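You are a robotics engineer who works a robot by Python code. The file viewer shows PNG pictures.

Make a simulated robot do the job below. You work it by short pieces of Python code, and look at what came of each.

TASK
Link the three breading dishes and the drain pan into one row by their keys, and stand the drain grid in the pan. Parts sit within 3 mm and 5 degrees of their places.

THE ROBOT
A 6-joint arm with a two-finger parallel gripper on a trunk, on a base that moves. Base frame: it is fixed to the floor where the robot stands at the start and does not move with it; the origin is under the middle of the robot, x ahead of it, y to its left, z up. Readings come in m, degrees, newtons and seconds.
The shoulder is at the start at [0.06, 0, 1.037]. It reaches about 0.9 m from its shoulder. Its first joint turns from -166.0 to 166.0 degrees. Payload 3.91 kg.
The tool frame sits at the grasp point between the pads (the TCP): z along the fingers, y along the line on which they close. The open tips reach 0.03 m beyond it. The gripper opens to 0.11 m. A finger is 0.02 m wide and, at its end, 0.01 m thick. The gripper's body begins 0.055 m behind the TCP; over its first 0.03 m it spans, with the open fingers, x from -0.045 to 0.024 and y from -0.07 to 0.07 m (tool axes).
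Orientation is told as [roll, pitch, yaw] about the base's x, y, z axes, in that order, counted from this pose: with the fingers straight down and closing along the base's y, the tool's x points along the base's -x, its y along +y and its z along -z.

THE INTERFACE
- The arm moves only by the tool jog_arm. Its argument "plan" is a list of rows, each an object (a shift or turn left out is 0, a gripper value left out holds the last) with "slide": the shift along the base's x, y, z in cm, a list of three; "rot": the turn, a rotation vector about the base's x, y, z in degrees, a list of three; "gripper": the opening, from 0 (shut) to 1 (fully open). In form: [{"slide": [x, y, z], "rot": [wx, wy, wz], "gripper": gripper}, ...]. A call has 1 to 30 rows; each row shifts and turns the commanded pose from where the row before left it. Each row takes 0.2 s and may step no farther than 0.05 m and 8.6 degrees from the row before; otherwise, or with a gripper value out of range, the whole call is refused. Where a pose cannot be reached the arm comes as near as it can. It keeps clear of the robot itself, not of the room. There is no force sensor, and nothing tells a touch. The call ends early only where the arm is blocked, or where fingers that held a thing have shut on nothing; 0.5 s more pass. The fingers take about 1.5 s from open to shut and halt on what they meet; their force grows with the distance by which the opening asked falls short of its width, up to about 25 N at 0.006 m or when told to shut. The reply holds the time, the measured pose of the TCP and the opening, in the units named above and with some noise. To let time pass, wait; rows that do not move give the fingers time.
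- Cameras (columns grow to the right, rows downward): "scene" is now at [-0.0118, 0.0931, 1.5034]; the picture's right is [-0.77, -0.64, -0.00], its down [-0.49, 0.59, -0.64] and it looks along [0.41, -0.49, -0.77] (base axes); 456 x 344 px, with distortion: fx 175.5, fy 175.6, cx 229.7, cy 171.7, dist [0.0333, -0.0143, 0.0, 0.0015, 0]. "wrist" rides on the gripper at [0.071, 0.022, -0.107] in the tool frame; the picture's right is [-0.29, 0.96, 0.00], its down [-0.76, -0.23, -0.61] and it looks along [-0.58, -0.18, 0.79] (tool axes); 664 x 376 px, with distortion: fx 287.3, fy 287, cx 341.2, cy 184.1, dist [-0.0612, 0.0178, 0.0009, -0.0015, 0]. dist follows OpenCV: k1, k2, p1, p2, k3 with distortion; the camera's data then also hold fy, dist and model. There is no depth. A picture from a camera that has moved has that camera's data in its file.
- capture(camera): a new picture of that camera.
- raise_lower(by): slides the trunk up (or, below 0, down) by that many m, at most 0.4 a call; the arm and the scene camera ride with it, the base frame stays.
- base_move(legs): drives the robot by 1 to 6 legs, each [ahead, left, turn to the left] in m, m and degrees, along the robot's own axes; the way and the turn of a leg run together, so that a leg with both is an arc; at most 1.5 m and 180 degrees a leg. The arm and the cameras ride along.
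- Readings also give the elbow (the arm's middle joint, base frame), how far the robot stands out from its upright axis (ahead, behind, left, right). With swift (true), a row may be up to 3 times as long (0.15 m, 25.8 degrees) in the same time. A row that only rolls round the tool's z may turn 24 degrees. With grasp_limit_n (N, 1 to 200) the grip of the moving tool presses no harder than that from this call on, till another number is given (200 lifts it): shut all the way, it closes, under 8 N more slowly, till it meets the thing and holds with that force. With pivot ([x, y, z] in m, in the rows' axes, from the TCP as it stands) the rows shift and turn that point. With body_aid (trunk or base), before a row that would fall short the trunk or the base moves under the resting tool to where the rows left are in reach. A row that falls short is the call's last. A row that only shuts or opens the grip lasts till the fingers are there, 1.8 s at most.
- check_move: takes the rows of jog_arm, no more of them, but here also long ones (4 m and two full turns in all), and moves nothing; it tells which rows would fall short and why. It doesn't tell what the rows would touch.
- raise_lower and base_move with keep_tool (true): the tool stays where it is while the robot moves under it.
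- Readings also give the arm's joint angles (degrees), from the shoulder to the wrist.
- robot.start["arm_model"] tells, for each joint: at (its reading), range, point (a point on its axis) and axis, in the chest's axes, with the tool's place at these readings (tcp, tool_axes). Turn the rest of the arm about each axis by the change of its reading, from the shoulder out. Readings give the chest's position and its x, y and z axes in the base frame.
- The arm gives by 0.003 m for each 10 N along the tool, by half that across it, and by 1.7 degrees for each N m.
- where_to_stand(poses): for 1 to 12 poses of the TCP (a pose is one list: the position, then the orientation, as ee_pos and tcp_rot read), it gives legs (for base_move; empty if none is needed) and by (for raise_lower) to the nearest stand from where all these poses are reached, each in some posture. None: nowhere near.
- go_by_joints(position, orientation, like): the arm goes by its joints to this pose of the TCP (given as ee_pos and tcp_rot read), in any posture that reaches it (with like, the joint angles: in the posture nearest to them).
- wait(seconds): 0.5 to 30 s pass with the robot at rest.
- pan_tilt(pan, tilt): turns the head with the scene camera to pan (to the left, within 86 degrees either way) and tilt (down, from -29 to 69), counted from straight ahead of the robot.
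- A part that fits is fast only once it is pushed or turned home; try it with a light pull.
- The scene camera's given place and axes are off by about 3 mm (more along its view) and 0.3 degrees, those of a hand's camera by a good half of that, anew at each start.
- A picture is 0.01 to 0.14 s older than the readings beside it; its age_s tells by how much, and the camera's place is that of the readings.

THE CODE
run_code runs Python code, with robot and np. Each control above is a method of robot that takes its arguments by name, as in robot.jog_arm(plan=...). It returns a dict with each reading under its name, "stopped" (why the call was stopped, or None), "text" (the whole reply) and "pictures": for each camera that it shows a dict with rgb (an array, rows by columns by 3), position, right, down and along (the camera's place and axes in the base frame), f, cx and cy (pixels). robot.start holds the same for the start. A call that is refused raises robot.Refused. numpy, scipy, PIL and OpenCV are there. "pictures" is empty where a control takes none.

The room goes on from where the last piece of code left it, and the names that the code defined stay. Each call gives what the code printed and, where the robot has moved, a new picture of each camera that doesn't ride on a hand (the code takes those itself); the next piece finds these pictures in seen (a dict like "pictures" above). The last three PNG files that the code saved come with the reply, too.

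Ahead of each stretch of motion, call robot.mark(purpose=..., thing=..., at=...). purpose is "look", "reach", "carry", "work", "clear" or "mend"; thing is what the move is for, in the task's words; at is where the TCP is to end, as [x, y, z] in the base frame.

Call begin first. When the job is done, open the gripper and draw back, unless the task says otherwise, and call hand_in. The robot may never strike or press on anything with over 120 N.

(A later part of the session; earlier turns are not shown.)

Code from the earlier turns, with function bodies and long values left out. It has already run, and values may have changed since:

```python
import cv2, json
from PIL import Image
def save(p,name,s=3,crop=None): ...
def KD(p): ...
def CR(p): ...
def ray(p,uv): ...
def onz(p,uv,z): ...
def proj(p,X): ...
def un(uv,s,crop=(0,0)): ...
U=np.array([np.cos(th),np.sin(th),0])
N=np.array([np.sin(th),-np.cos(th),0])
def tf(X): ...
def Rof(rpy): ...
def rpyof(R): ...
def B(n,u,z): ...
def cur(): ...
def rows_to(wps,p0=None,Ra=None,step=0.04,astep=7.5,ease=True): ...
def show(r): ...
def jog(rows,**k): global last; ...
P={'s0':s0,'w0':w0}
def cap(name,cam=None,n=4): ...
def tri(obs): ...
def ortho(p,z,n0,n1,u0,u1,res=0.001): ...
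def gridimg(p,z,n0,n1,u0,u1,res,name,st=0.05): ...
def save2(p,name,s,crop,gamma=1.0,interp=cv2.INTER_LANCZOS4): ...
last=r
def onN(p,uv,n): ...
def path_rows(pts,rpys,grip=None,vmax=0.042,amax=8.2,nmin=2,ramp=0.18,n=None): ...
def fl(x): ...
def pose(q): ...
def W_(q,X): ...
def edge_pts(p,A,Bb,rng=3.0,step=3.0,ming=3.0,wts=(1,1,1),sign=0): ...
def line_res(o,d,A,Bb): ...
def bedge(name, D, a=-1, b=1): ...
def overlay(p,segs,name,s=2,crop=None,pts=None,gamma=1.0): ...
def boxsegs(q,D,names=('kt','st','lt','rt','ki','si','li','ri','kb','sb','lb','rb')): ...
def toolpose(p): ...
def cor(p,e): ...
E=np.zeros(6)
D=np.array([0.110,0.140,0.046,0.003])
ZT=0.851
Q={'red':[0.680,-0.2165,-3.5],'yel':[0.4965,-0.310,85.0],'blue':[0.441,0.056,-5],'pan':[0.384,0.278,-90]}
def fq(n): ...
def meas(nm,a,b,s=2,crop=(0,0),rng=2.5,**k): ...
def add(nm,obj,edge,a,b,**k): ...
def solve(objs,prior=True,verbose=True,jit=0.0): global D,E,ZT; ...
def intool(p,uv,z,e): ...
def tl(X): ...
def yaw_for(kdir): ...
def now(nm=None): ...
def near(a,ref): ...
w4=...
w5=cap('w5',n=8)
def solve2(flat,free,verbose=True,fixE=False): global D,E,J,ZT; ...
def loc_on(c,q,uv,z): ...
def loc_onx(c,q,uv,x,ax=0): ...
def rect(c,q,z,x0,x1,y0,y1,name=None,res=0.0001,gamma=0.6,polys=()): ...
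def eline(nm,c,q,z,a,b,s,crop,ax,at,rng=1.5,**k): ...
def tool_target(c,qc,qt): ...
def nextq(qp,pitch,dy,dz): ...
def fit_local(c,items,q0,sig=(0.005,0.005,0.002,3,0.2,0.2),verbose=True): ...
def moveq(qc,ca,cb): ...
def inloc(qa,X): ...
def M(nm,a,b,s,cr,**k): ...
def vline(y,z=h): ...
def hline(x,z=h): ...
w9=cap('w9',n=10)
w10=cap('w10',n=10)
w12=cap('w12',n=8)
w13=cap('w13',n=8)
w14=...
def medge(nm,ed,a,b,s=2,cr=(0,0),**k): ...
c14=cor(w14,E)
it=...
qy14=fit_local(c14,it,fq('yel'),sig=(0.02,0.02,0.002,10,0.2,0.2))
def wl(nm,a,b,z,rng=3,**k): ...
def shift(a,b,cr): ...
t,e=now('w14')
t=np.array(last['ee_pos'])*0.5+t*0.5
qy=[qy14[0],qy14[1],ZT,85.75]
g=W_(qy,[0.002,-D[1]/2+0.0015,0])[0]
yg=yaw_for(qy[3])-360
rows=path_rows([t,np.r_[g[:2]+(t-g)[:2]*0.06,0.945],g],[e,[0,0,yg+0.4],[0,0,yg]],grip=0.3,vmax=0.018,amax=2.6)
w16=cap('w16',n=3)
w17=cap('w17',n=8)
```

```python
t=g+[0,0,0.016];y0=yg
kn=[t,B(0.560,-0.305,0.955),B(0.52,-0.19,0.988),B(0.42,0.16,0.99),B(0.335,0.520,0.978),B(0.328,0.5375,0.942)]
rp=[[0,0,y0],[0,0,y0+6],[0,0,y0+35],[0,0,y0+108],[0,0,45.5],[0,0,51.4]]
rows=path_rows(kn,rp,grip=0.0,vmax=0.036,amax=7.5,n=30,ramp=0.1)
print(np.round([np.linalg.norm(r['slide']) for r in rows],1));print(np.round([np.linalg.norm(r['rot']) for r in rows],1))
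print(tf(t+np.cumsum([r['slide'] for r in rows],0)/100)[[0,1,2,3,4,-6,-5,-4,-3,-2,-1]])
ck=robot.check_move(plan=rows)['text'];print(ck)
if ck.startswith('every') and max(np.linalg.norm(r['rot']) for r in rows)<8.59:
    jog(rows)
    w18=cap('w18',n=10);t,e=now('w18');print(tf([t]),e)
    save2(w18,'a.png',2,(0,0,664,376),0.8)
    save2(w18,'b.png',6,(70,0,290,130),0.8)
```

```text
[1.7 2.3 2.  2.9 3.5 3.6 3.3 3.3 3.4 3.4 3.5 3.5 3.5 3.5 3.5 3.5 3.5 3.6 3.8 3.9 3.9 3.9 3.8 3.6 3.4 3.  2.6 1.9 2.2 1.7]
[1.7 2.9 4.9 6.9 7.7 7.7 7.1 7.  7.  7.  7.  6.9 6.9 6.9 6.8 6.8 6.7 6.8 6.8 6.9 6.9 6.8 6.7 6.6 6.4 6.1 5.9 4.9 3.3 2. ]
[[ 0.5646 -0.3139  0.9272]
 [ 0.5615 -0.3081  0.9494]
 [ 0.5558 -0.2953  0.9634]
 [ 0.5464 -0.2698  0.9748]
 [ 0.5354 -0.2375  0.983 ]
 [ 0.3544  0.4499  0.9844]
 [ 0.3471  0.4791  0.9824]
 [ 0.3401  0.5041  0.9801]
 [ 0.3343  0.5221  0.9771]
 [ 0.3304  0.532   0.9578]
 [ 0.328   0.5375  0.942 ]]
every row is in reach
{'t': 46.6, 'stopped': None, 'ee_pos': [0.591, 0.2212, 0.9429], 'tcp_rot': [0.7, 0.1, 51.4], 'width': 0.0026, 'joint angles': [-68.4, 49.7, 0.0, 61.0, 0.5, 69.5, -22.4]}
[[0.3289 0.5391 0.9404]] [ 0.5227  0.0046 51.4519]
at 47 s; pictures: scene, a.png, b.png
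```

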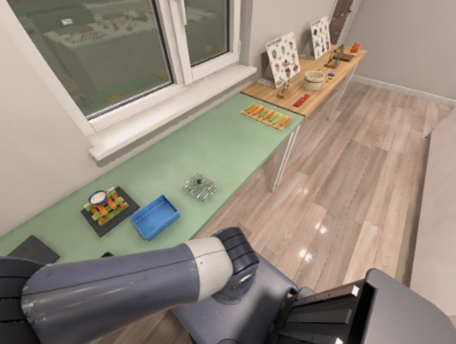

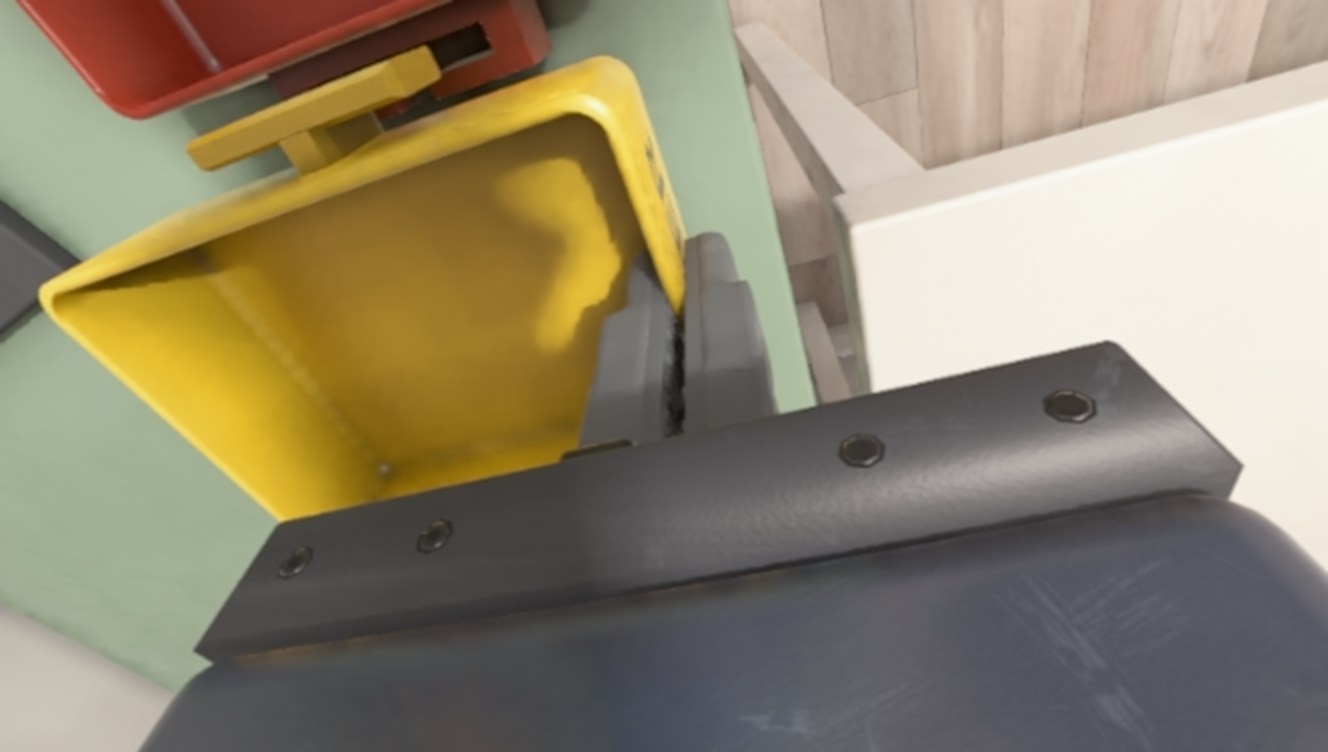

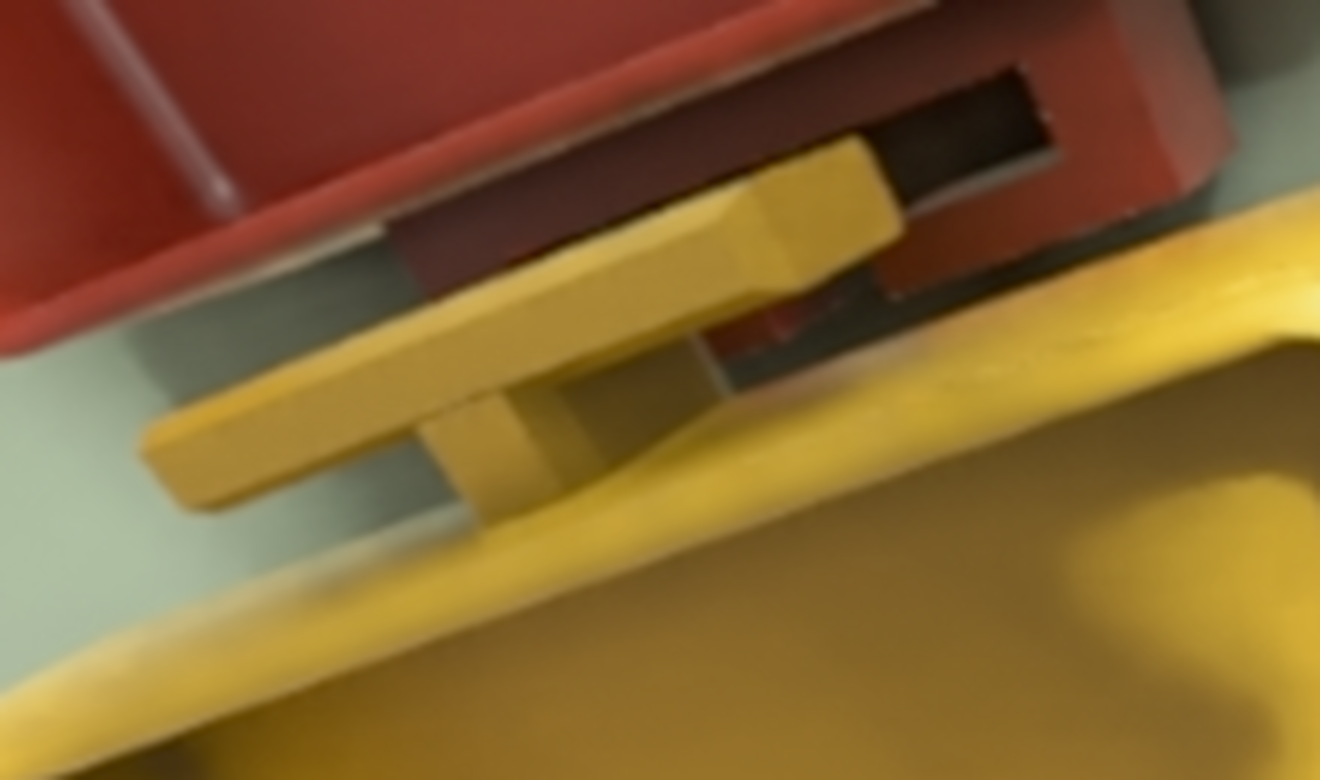

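```python
c18=cor(w18,E);c16=cor(w16,E)
q0=moveq(qy,c16,c18);print(q0)
it=[medge('w18','lt',[58,326],[268,516]),medge('w18','kb',[450,108],[590,59]),medge('w18','ki',[70,291],[185,250]),medge('w18','ki',[300,208],[540,121]),medge('w18','ri',[612,150],[642,232])]
qy18=fit_local(c18,it,q0,sig=(0.005,0.005,0.003,3,0.2,0.2))
cr=(70,0)
items=[(vline(-35.8),M('w18',[1110,30],[1178,185],6,cr)),(vline(35.8),M('w18',[388,235],[420,292],6,cr)),
 (hline(-54.6),M('w18',[400,218],[920,10],6,cr)),(vline(69.25,41.3),M('w18',[22,6],[104,100],2,(0,0),rng=2.5)),(hline(-74.35),M('w18',[910,295],[1160,203],6,cr))]
print([len(i[1]) for i in items])
qr18=fit_local(c18,items,[0.388,0.4066,ZT,-90.4])
for n,a,b,ax in [('slot back',[560,245],[1005,72],0),('slot front',[915,215],[1050,160],0),('slot end',[1024,75],[1056,145],1),('mouth',[872,265],[890,298],1)]:
    print(n,eline('w18',c18,qr18,0.0245,a,b,6,cr,ax,0))
c17=cor(w17,E);qy17=moveq(qy18,c18,c17)
a=rect(c17,qy17,0.0245,0.045,0.08,-0.06,0.06,gamma=1);b=rect(c18,qy18,-0.0035,0.045,0.08,-0.06,0.06,gamma=1);c=rect(c18,qr18,0.0245,-0.08,-0.045,-0.06,0.06)
Image.fromarray(np.vstack([a,b,c])).save('a.png')
```

```text
[  0.3964   0.5385   0.899  -90.5547  -0.6351   0.0079]
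[  0.3968   0.5377   0.8994 -90.3511  -0.6301   0.0425] sd [0.0003 0.0001 0.0004 0.091  0.196  0.1273] ['-0.00/0.13', '0.02/0.11', '-0.02/0.11', '-0.00/0.11', '-0.00/0.09']
[14, 5, 44, 30, 22]
[  0.3883   0.4081   0.8526 -91.4788  -0.077   -0.0081] sd [0.0004 0.0001 0.0004 0.2409 0.217  0.1956] ['0.07/0.18', '-0.11/0.08', '0.20/0.28', '0.02/0.09', '-0.20/0.19']
slot back [ -1.86 -61.2   -1.85  34.  ]
slot front [-15.   -68.64  -0.24   2.  ]
slot end [-64.23 -26.53   2.24   6.  ]
mouth [-72.84  -5.89   1.54   3.  ]
at 47 s; pictures: a.png
```

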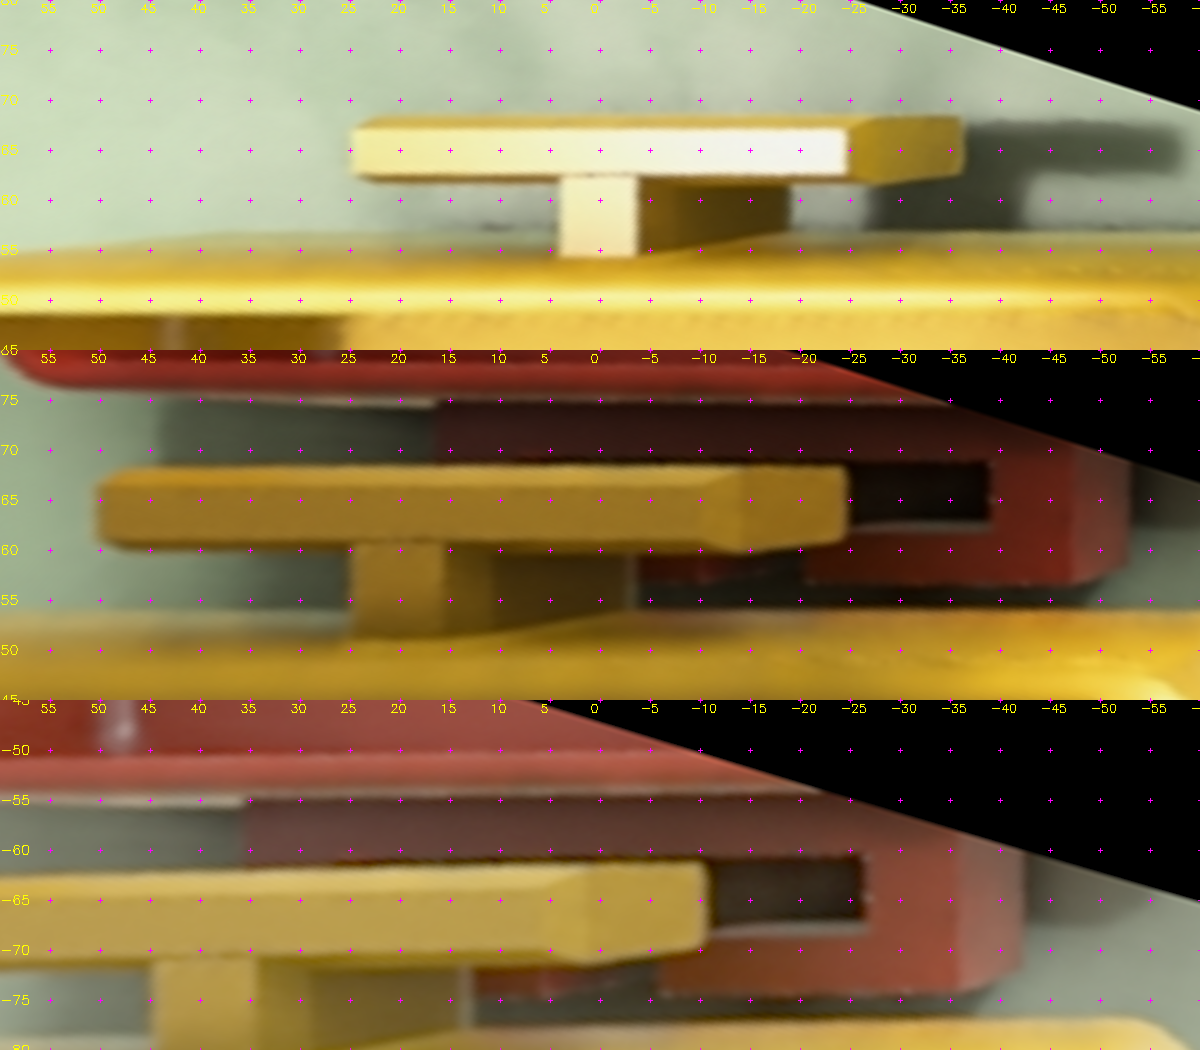

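```python
items2=[items[0],items[1],items[2],(vline(69.25,41.3),items[3][1][-8:]),items[4],(hline(-60.9),M('w18',[875,122],[1005,72],6,cr))]
qr18=fit_local(c18,items2,[0.388,0.4066,ZT,-90.4],sig=(0.005,0.005,0.002,0.4,0.2,0.2))
print('rim in',eline('w18',c18,qr18,0.0413,[260,205],[760,5],6,cr,0,0),'wall',eline('w18',c18,qr18,0.0245,[400,218],[920,10],6,cr,0,0))
keyb=np.array([[0.0649,0.0247,-0.0035],[0.0649,-0.0247,-0.0035]]);print(inloc(qr18,W_(qy18,keyb)))
qt=nextq(qr18,0.1296,0.0,0.0325);qt[4]=qy18[4]*0.7
t,R,t2,R2=tool_target(c18,qy18,qt);print(tf([t,t2]),rpyof(R),rpyof(R2))
rows=path_rows([t,t2],[rpyof(R),rpyof(R2)],vmax=0.007,amax=2,grip=0.0)
jog(rows)
w19=cap('w19',n=10);t,e=now('w19');print(tf([t]),e)
save2(w19,'a.png',2,(0,0,664,376),0.8)
save2(w19,'b.png',6,(70,0,290,130),0.7)
```

```text
[  0.3886   0.408    0.8526 -91.1851  -0.1808   0.0288] sd [0.0004 0.0001 0.0005 0.2399 0.2958 0.2007] ['0.08/0.17', '-0.08/0.08', '0.15/0.16', '-0.04/0.13', '-0.46/0.16', '0.28/0.11']
rim in [  9.75 -51.11  -0.36  41.  ] wall [  6.67 -54.5   -0.37  44.  ]
[[-65.3253  31.067   43.0859]
 [-64.6062 -18.3263  43.4737]]
[[0.3289 0.5395 0.9407]
 [0.3232 0.5404 0.9262]] [ 0.5327 -0.2409 51.4283] [ 0.3436 -0.1985 50.595 ]
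{'t': 48.3, 'stopped': None, 'ee_pos': [0.5872, 0.2237, 0.9292], 'tcp_rot': [-0.5, 0.0, 50.5], 'width': 0.0026, 'joint angles': [-69.2, 50.2, 0.0, 62.7, -0.4, 66.8, -20.2]}
[[0.3226 0.5393 0.9276]] [-0.3714  0.0503 50.4379]
at 48 s; pictures: scene, a.png, b.png
```

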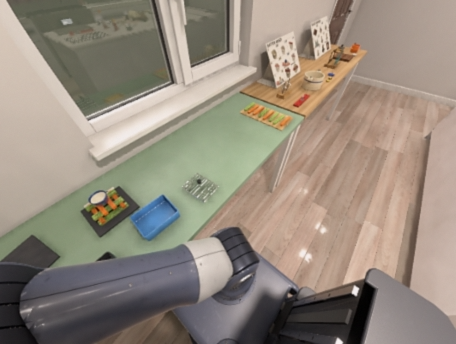

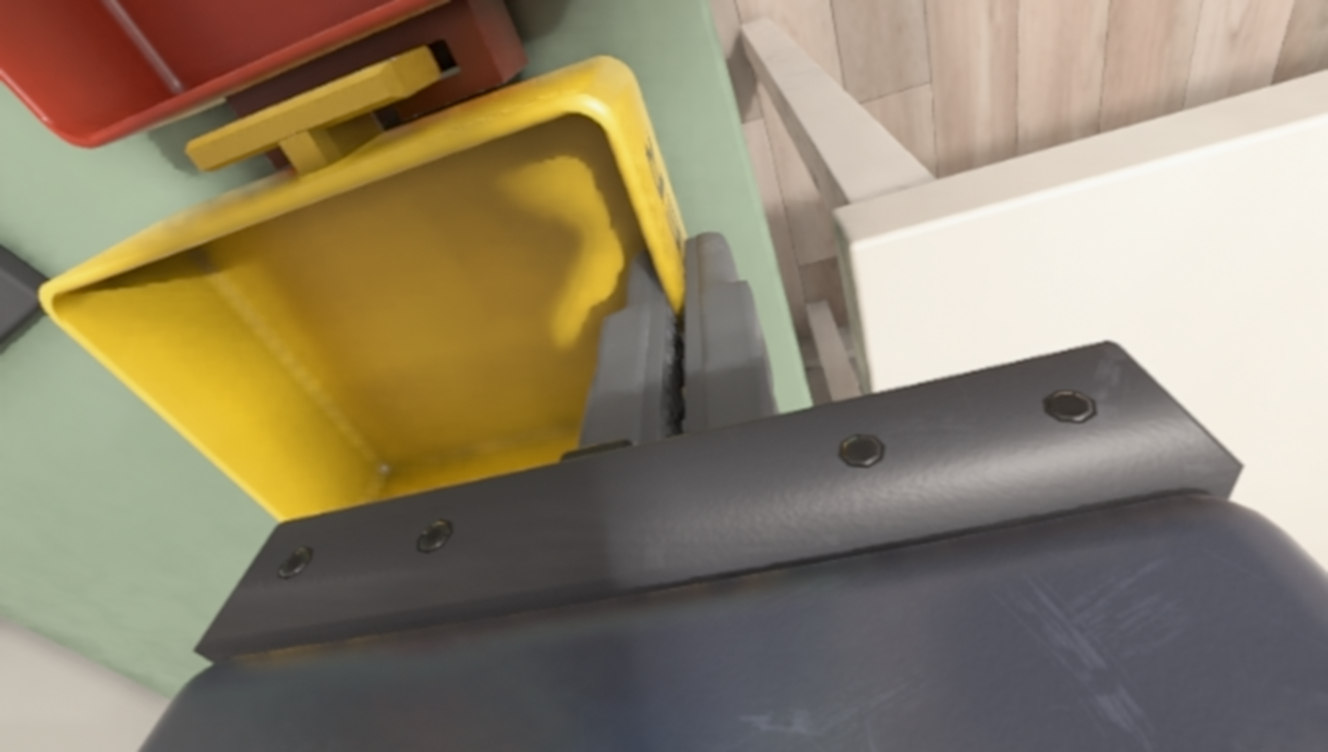

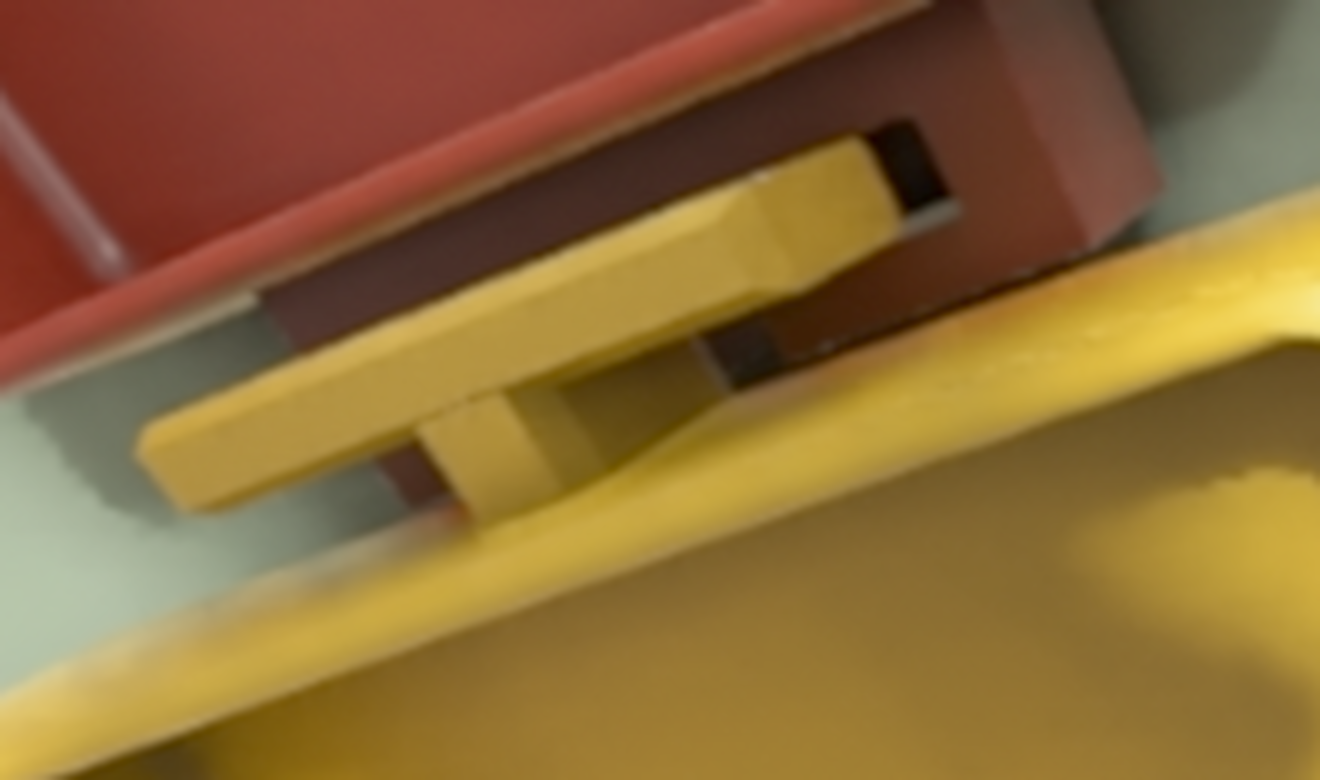

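```python
c19=cor(w19,E);qy19=moveq(qy18,c18,c19);print(qy19,shift(w18,w19,(100,60,170,95)))
items=[(vline(-35.8),M('w19',[988,15],[1085,235],6,cr)),(vline(35.8),M('w19',[258,298],[296,347],6,cr)),(vline(35.8),M('w19',[378,465],[408,505],6,cr)),
 (hline(-54.6),M('w19',[275,283],[915,15],6,cr)),(vline(69.25,41.3),M('w19',[6,86],[55,134],2,(0,0),rng=2.5)),(hline(-74.35),M('w19',[810,353],[1070,253],6,cr)),(vline(-26.5),M('w19',[915,128],[950,195],6,cr)),(hline(-51.1,41.3),M('w19',[140,262],[750,8],6,cr))]
print([len(i[1]) for i in items])
qr19=fit_local(c19,items,qr18)
print(inloc(qr19,W_(qy19,keyb)))
rect(c19,qr19,0.0245,-0.085,-0.045,-0.06,0.06,'a.png',gamma=0.6);
```

```text
[  0.3912   0.5367   0.8877 -91.3643   0.264   -0.0031] (array([-0.2478,  0.6662], dtype=float32), 0.8561924311010206)
[17, 5, 4, 57, 17, 9, 6, 43]
[  0.3875   0.4078   0.8541 -91.1555  -0.3054  -0.015 ] sd [0.0003 0.0001 0.0005 0.1998 0.2339 0.182 ] ['0.18/0.19', '-0.09/0.16', '-0.16/0.06', '0.23/0.20', '0.10/0.19', '-0.28/0.12', '-0.08/0.09', '0.02/0.14']
[[-63.9682  25.3807  30.3651]
 [-64.1483 -24.0166  29.8742]]
at 48 s; pictures: a.png
```

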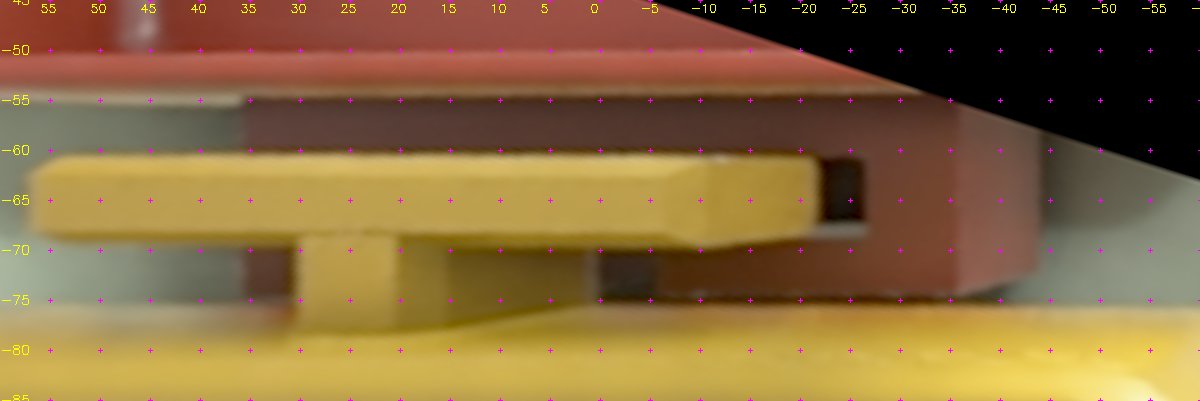

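```python
jog([{'slide':fl(U*0.03-N*0.05+[0,0,-0.3])}]+[{'slide':[0,0,-z]} for z in (0.3,0.3,0.3,0.3)])
w20=cap('w20',n=10);t,e=now('w20');print(tf([t]),e,shift(w19,w20,(100,85,300,130)))
save2(w20,'a.png',2,(0,0,664,376),0.8)
save2(w20,'b.png',6,(70,0,290,130),0.7)
```

```text
{'t': 49.6, 'stopped': None, 'ee_pos': [0.5863, 0.2242, 0.9134], 'tcp_rot': [-0.1, 0.1, 50.5], 'width': 0.0026, 'joint angles': [-69.2, 51.5, 0.0, 63.1, -0.2, 65.3, -20.3]}
[[0.3208 0.5394 0.9126]] [-0.0844  0.0893 50.5889] (array([-1.8275,  1.4373], dtype=float32), 0.8809807517043806)
at 50 s; pictures: scene, a.png, b.png
```

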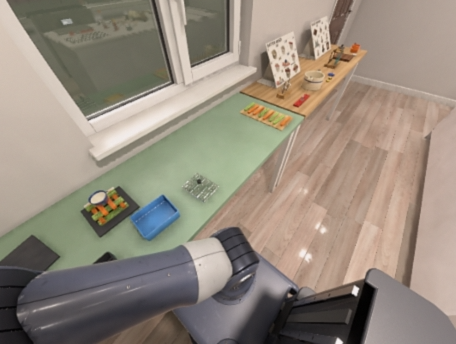

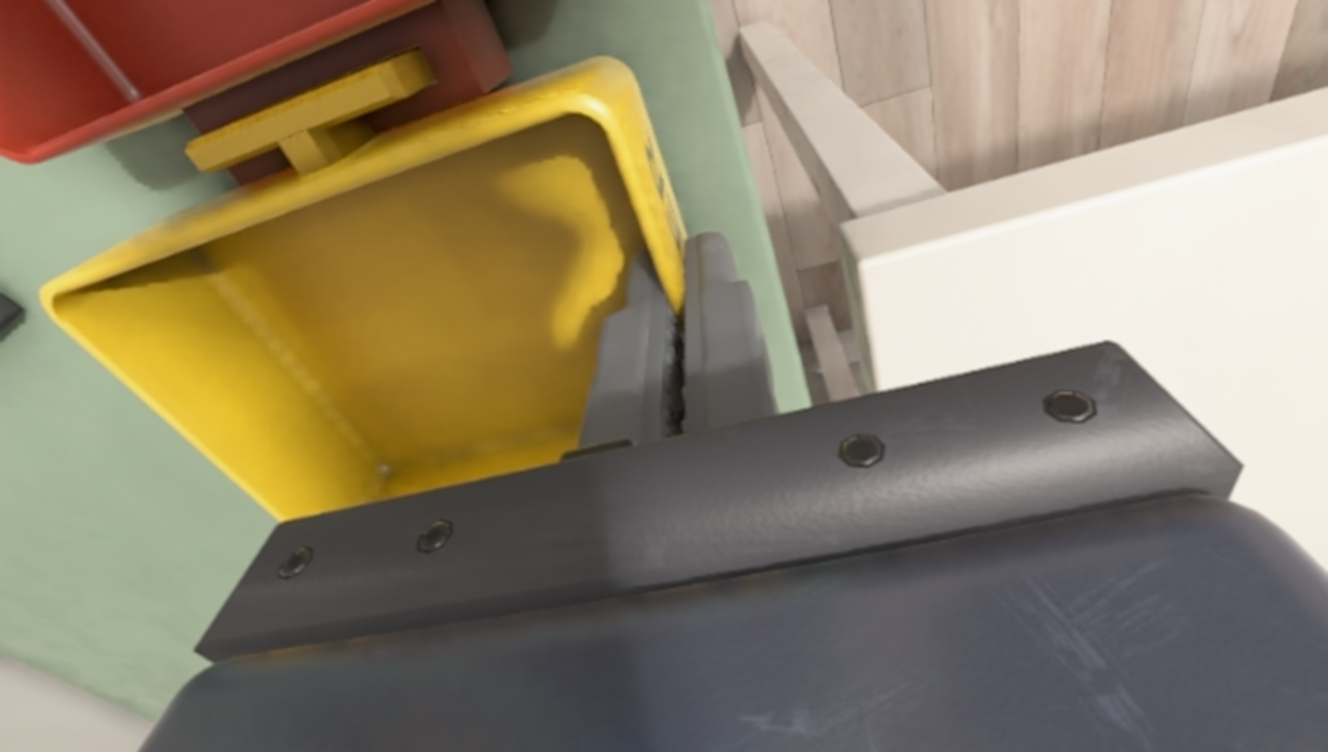

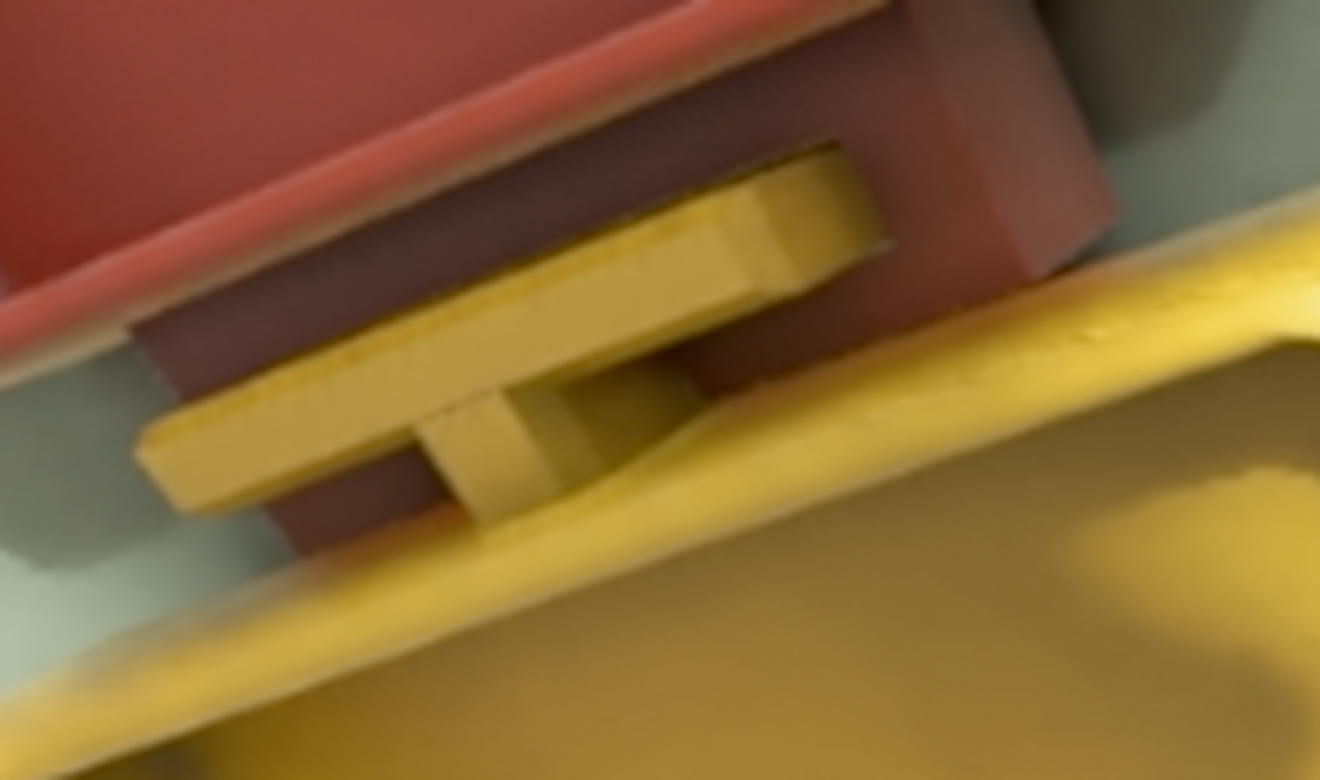

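```python
rows=[{'slide':fl(np.array([0,0,-z])+(-U*0.13-N*0.06)*k),'rot':[0,0,0.3*k]} for z,k in ((0.45,0.4),(0.5,0.4),(0.45,0.2),(0.3,0),(0.25,0))]
jog(rows)
w21=cap('w21',n=10);t,e=now('w21');print(tf([t]),e)
save2(w21,'a.png',2,(0,0,664,376),0.8)
save2(w21,'b.png',6,(50,0,270,130),0.7)
```

```text
{'t': 50.8, 'stopped': None, 'ee_pos': [0.5856, 0.2235, 0.8957], 'tcp_rot': [-0.1, 0.0, 50.6], 'width': 0.0026, 'joint angles': [-69.2, 52.8, 0.0, 64.3, -0.2, 62.7, -20.5]}
[[0.3227 0.5388 0.8947]] [-0.2332 -0.0637 50.5676]
at 51 s; pictures: scene, a.png, b.png
```

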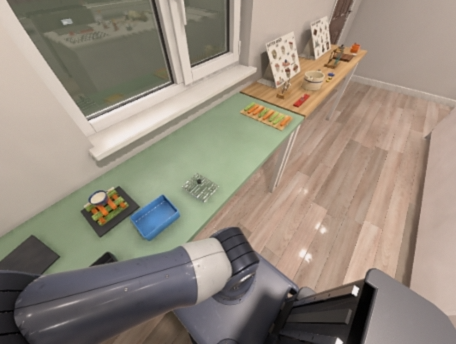

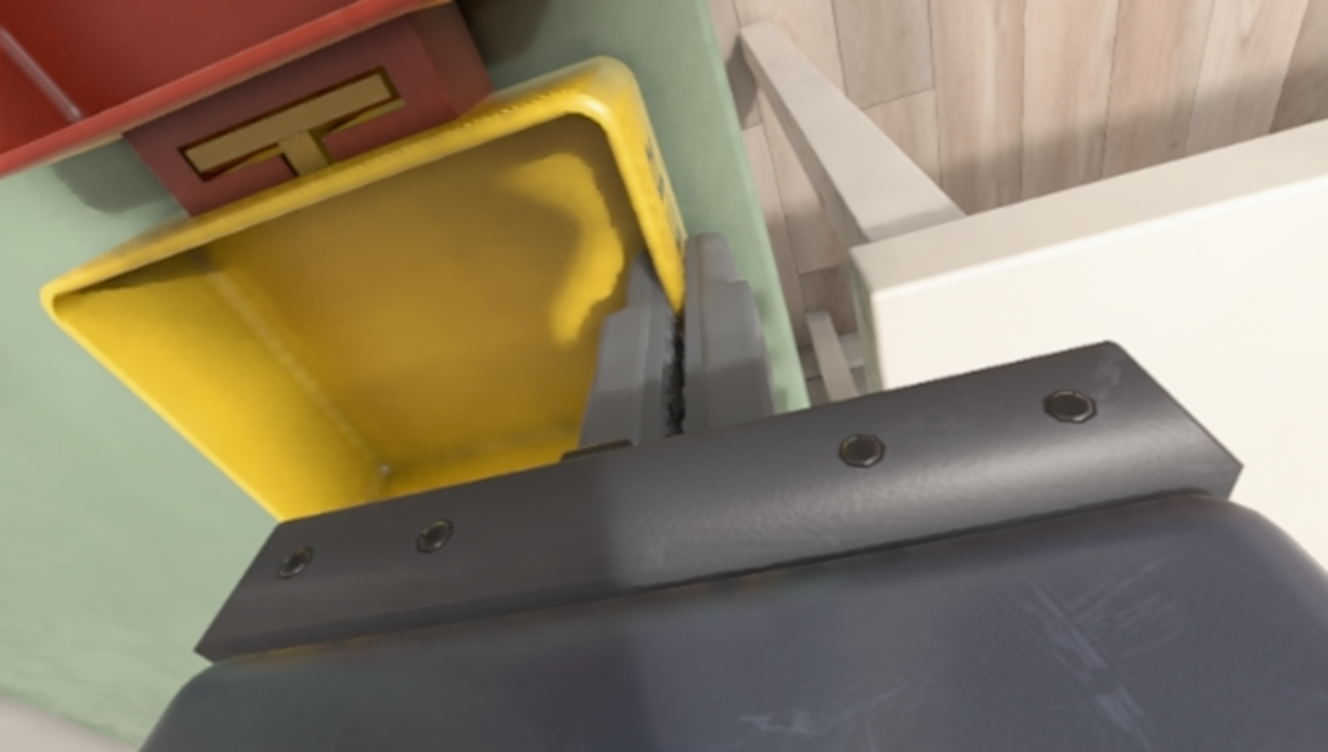

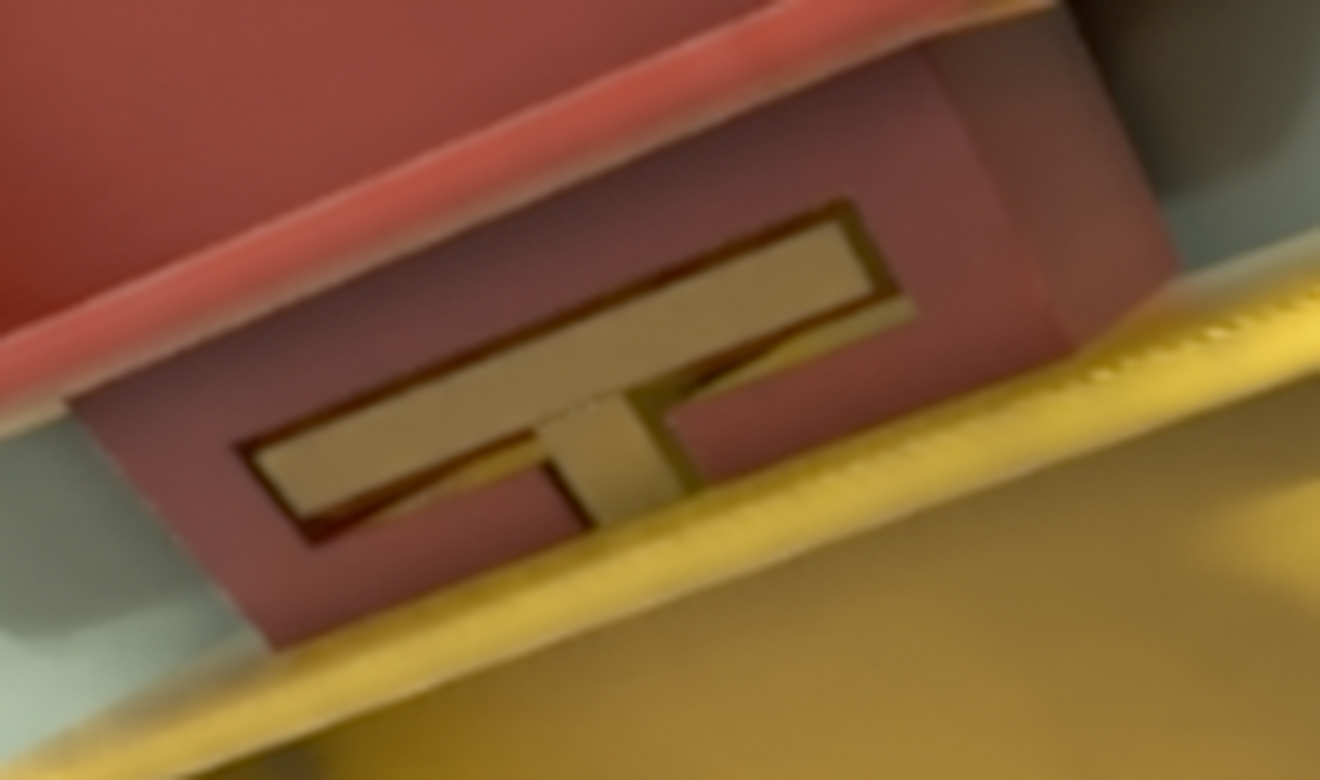

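```python
t,e=now('w21')
robot.mark(purpose='clear',thing='yellow breading dish',at=fl(t+[0,0,0.06]))
jog([{'gripper':0.33}])
w22=cap('w22',n=6);t,e=now('w22');t=(t+np.array(last['ee_pos']))/2;print(tf([t]),e)
save2(w22,'b.png',6,(50,0,270,130),0.7)
g=W_(fq('blue'),[0.023,D[1]/2-0.0015,0])[0];g[2]=0.895;yg=yaw_for(Q['blue'][2]);gt=tf([g])[0]
kn=[t,t+[0,0,0.055],B(0.39,0.34,0.985),B(gt[0]-0.004,gt[1]+0.006,0.955),g]
rp=[e,[0,0,e[2]+1.5],[0,7,e[2]+42],[0,14.7,yg-1.5],[0,15,yg]]
rows=path_rows(kn,rp,vmax=0.034,amax=7.8,ramp=0.18)
print(np.round([np.linalg.norm(r['slide']) for r in rows],1));print(np.round([np.linalg.norm(r['rot']) for r in rows],1))
print(tf(t+np.cumsum([r['slide'] for r in rows],0)/100)[[0,1,2,3,4,-6,-5,-4,-3,-2,-1]])
ck=robot.check_move(plan=rows)['text'];print(ck)
if ck.startswith('every'):
    robot.mark(purpose='reach',thing='blue breading dish',at=fl(g))
    jog(rows)
    w23=cap('w23',n=8);t,e=now('w23');print(tf([t]),e)
    overlay(cor(w23,E),boxsegs(fq('blue'),D),'a.png',2)
```

```text
{'t': 51.6, 'stopped': None, 'ee_pos': [0.5858, 0.2233, 0.8934], 'tcp_rot': [-0.1, -0.1, 51.1], 'width': 0.0368, 'joint angles': [-69.1, 53.0, 0.0, 64.1, -0.2, 62.8, -21.0]}
[[0.3221 0.5379 0.8937]] [-0.2199  0.043  51.1419]
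[1.4 2.  1.9 1.  1.9 2.8 3.4 3.8 3.8 3.5 3.1 3.3 3.6 3.7 3.5 3.1 2.5 1.8 1.1 2.1 2.  1.4]
[0.1 0.4 0.8 1.7 3.9 5.4 6.5 7.  7.1 6.6 5.8 6.2 6.7 6.7 6.4 5.6 4.5 3.1 1.3 0.7 0.3 0.1]
[[0.3221 0.5379 0.9075]
 [0.3221 0.5379 0.9273]
 [0.3221 0.5379 0.9462]
 [0.3234 0.5341 0.9556]
 [0.3287 0.5181 0.9638]
 [0.4644 0.1427 0.9658]
 [0.4709 0.1276 0.9591]
 [0.4741 0.1219 0.9498]
 [0.4759 0.1191 0.9291]
 [0.4768 0.1179 0.9088]
 [0.477  0.1176 0.895 ]]
every row is in reach
{'t': 56.6, 'stopped': None, 'ee_pos': [0.4475, -0.2022, 0.8956], 'tcp_rot': [0.1, 14.9, 136.5], 'width': 0.0368, 'joint angles': [-19.4, 27.2, 0.0, 114.1, -14.1, 25.7, -144.1]}
[[0.4774 0.1176 0.8951]] [  0.1994  14.8946 136.4635]
at 57 s; pictures: scene, b.png, a.png
```

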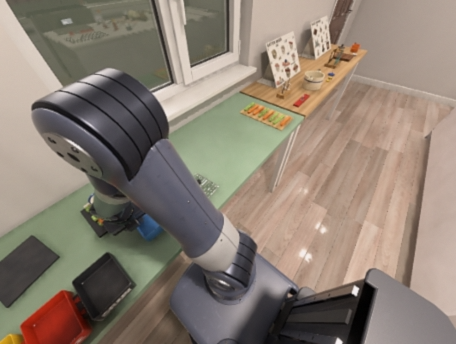

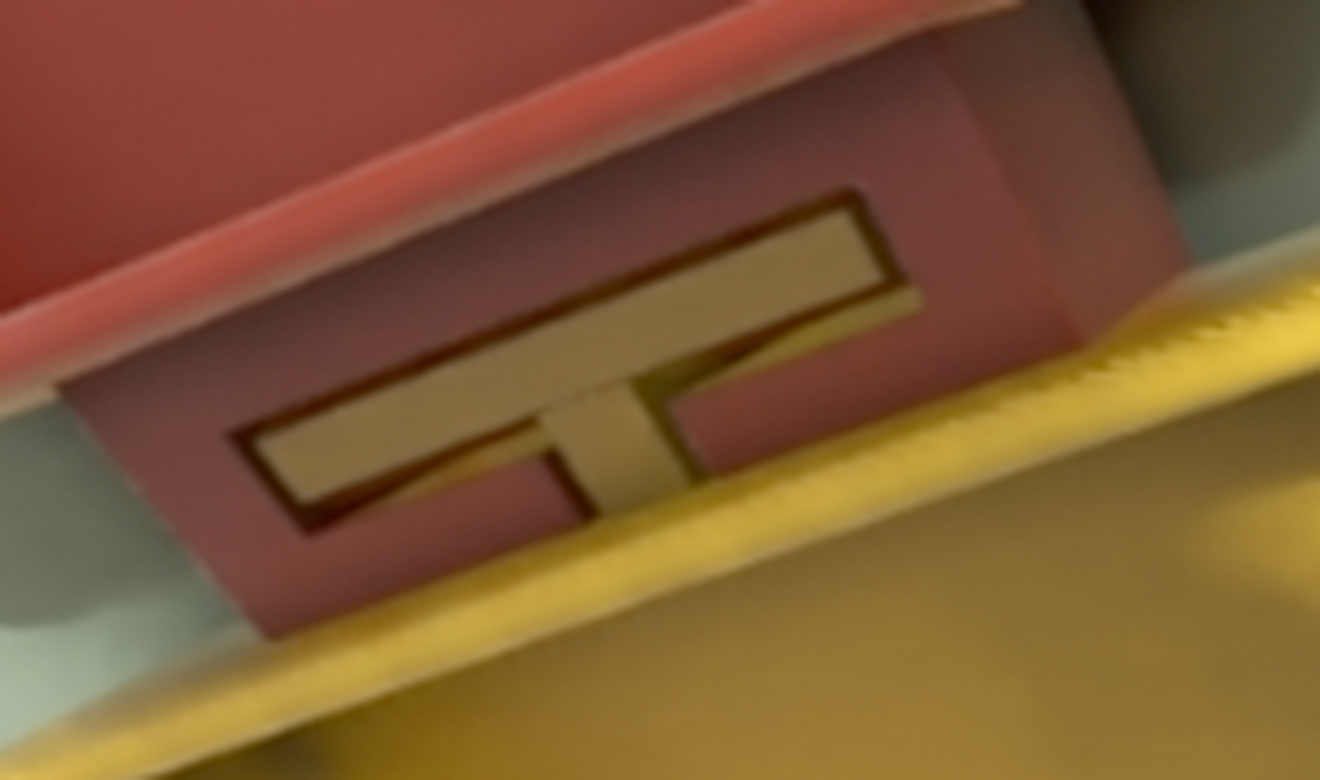

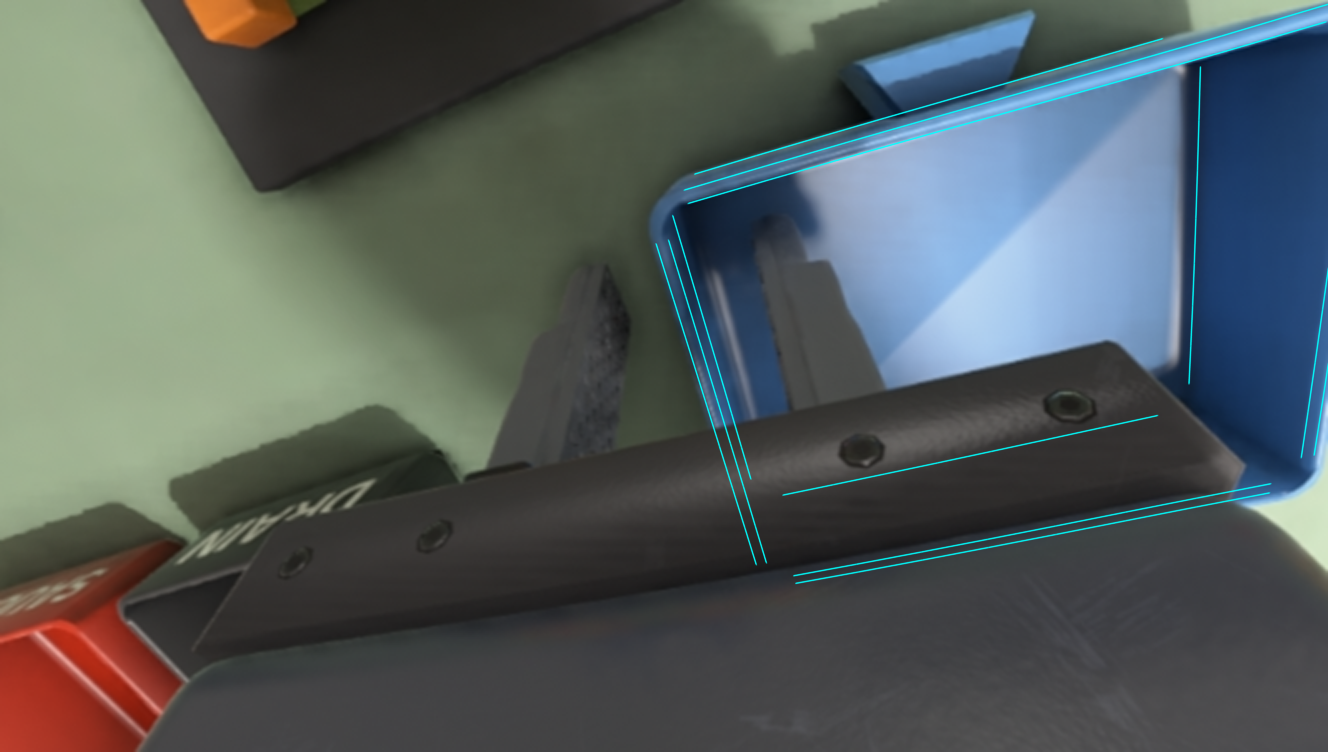

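```python
jog([{'gripper':0.0},{}])
w24=cap('w24',n=6)
assert 0.0015<last['width']<0.005
robot.mark(purpose='carry',thing='blue breading dish',at=fl(B(0.459,0.642,0.895)))
rows=[{'slide':fl(np.array([0,0,z])-N*n+U*u),'rot':[0,0,-a],'gripper':0.0} for z,n,u,a in ((0.3,0,0,0),(0.7,0,0,0),(1.2,0.1,0,0),(1.8,0.3,0.1,1),(2.0,0.5,0.4,2),(1.6,0.6,0.7,3),(0.9,0.5,0.8,3))]
jog(rows)
w25=cap('w25',n=10);t,e=now('w25');print(tf([t]),e)
save2(w24,'a.png',2,(0,0,664,376));save2(w25,'b.png',2,(0,0,664,376))
```

```text
{'t': 57.8, 'stopped': None, 'ee_pos': [0.4479, -0.2042, 0.895], 'tcp_rot': [0.1, 14.9, 136.5], 'width': 0.0028, 'joint angles': [-19.3, 27.3, 0.0, 114.0, -13.9, 25.7, -144.3]}
{'t': 60.2, 'stopped': None, 'ee_pos': [0.4439, -0.1773, 0.9803], 'tcp_rot': [-0.3, 14.8, 127.7], 'width': 0.0028, 'joint angles': [-24.8, 14.4, 0.0, 111.0, -12.9, 43.4, -133.4]}
[[0.4576 0.136  0.9793]] [ -0.2781  14.8336 127.5166]
at 60 s; pictures: scene, a.png, b.png
```

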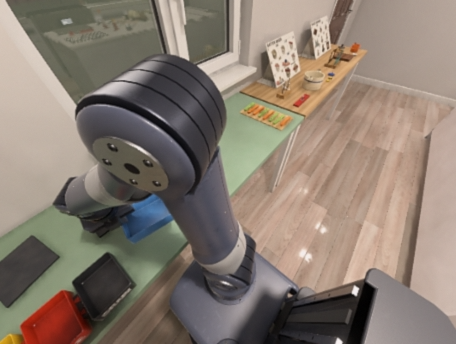

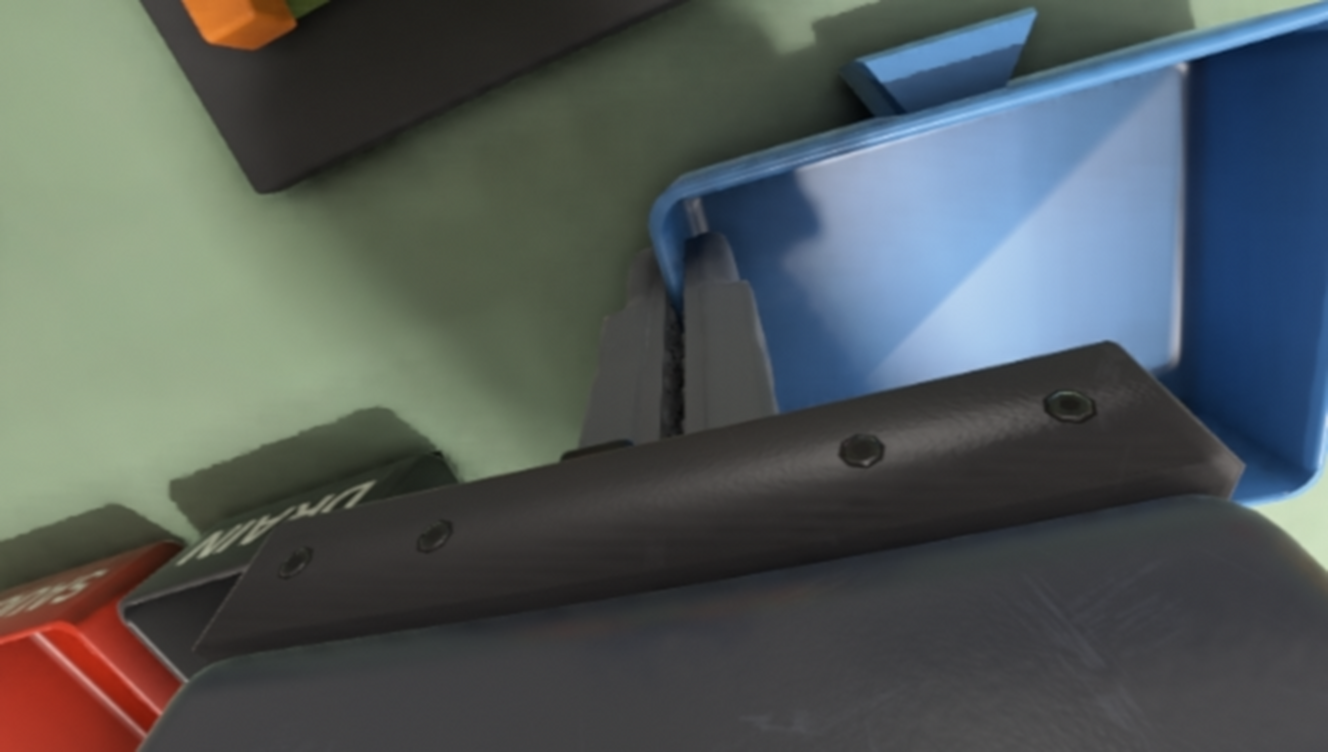

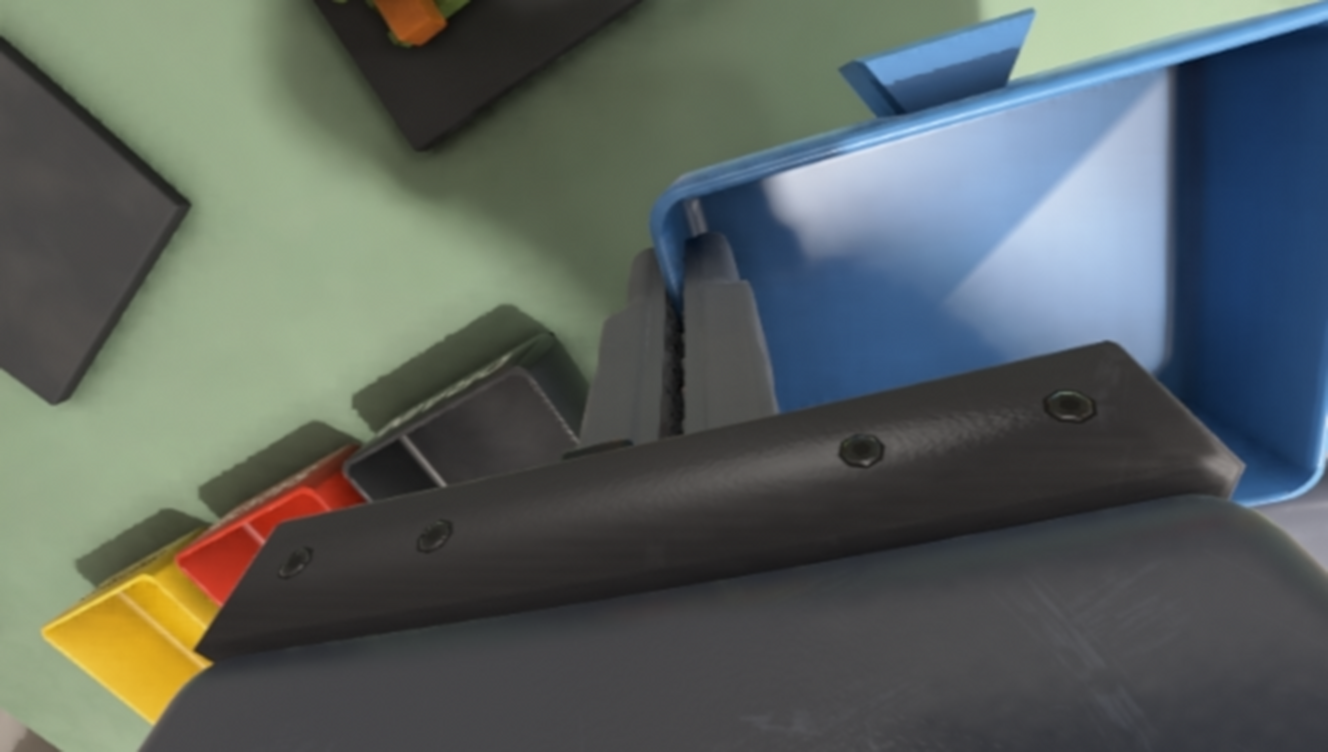

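```python
r=robot.base_move(legs=[[0.0,0.13,0.0]]);last=r;print(r['text'])
w26=cap('w26',n=10);t,e=now('w26');print(tf([t]),e)
save2(w26,'a.png',2,(0,0,664,376))
qrow=[0.388,0.4066,ZT,-90.5]
a=rect(cor(w25,E),[0.388,0.4066,ZT,-0.5],0.0413,0.02,0.10,-0.2,0.2,res=0.0003,gamma=0.7);b=rect(cor(w26,E),[0.388,0.4066,ZT,-0.5],0.0413,-0.05,0.10,-0.2,0.2,res=0.0003,gamma=0.7)
Image.fromarray(np.vstack([a,b])).save('b.png')
```

```text
t: 61.5
ee_pos: [0.5253, -0.0755, 0.9809]
tcp_rot: [0.0, 15.0, 127.2]
width: 0.0028
joint angles: [-25.0, 14.4, 0.0, 110.9, -13.6, 43.8, -132.3]
elbow: [0.2403, 0.0301, 1.3959]
trunk travel left (down, up): [-0.477, 0.113]
robot x, y, heading: [0.1345, 0.0794, -39.2]
stands out: [0.459, 0.296, 0.296, 0.296]
chest position: [0.1383, 0.0821, 1.0371]
chest axes: [[0.7765, -0.6301, -0.0003], [0.6301, 0.7765, 0.0], [0.0003, -0.0002, 1.0]]
head pan, tilt: [-50.4, 50.1]
[[0.4588 0.2659 0.9809]] [ -0.008   14.9597 127.1112]
at 62 s; pictures: scene, a.png, b.png
```

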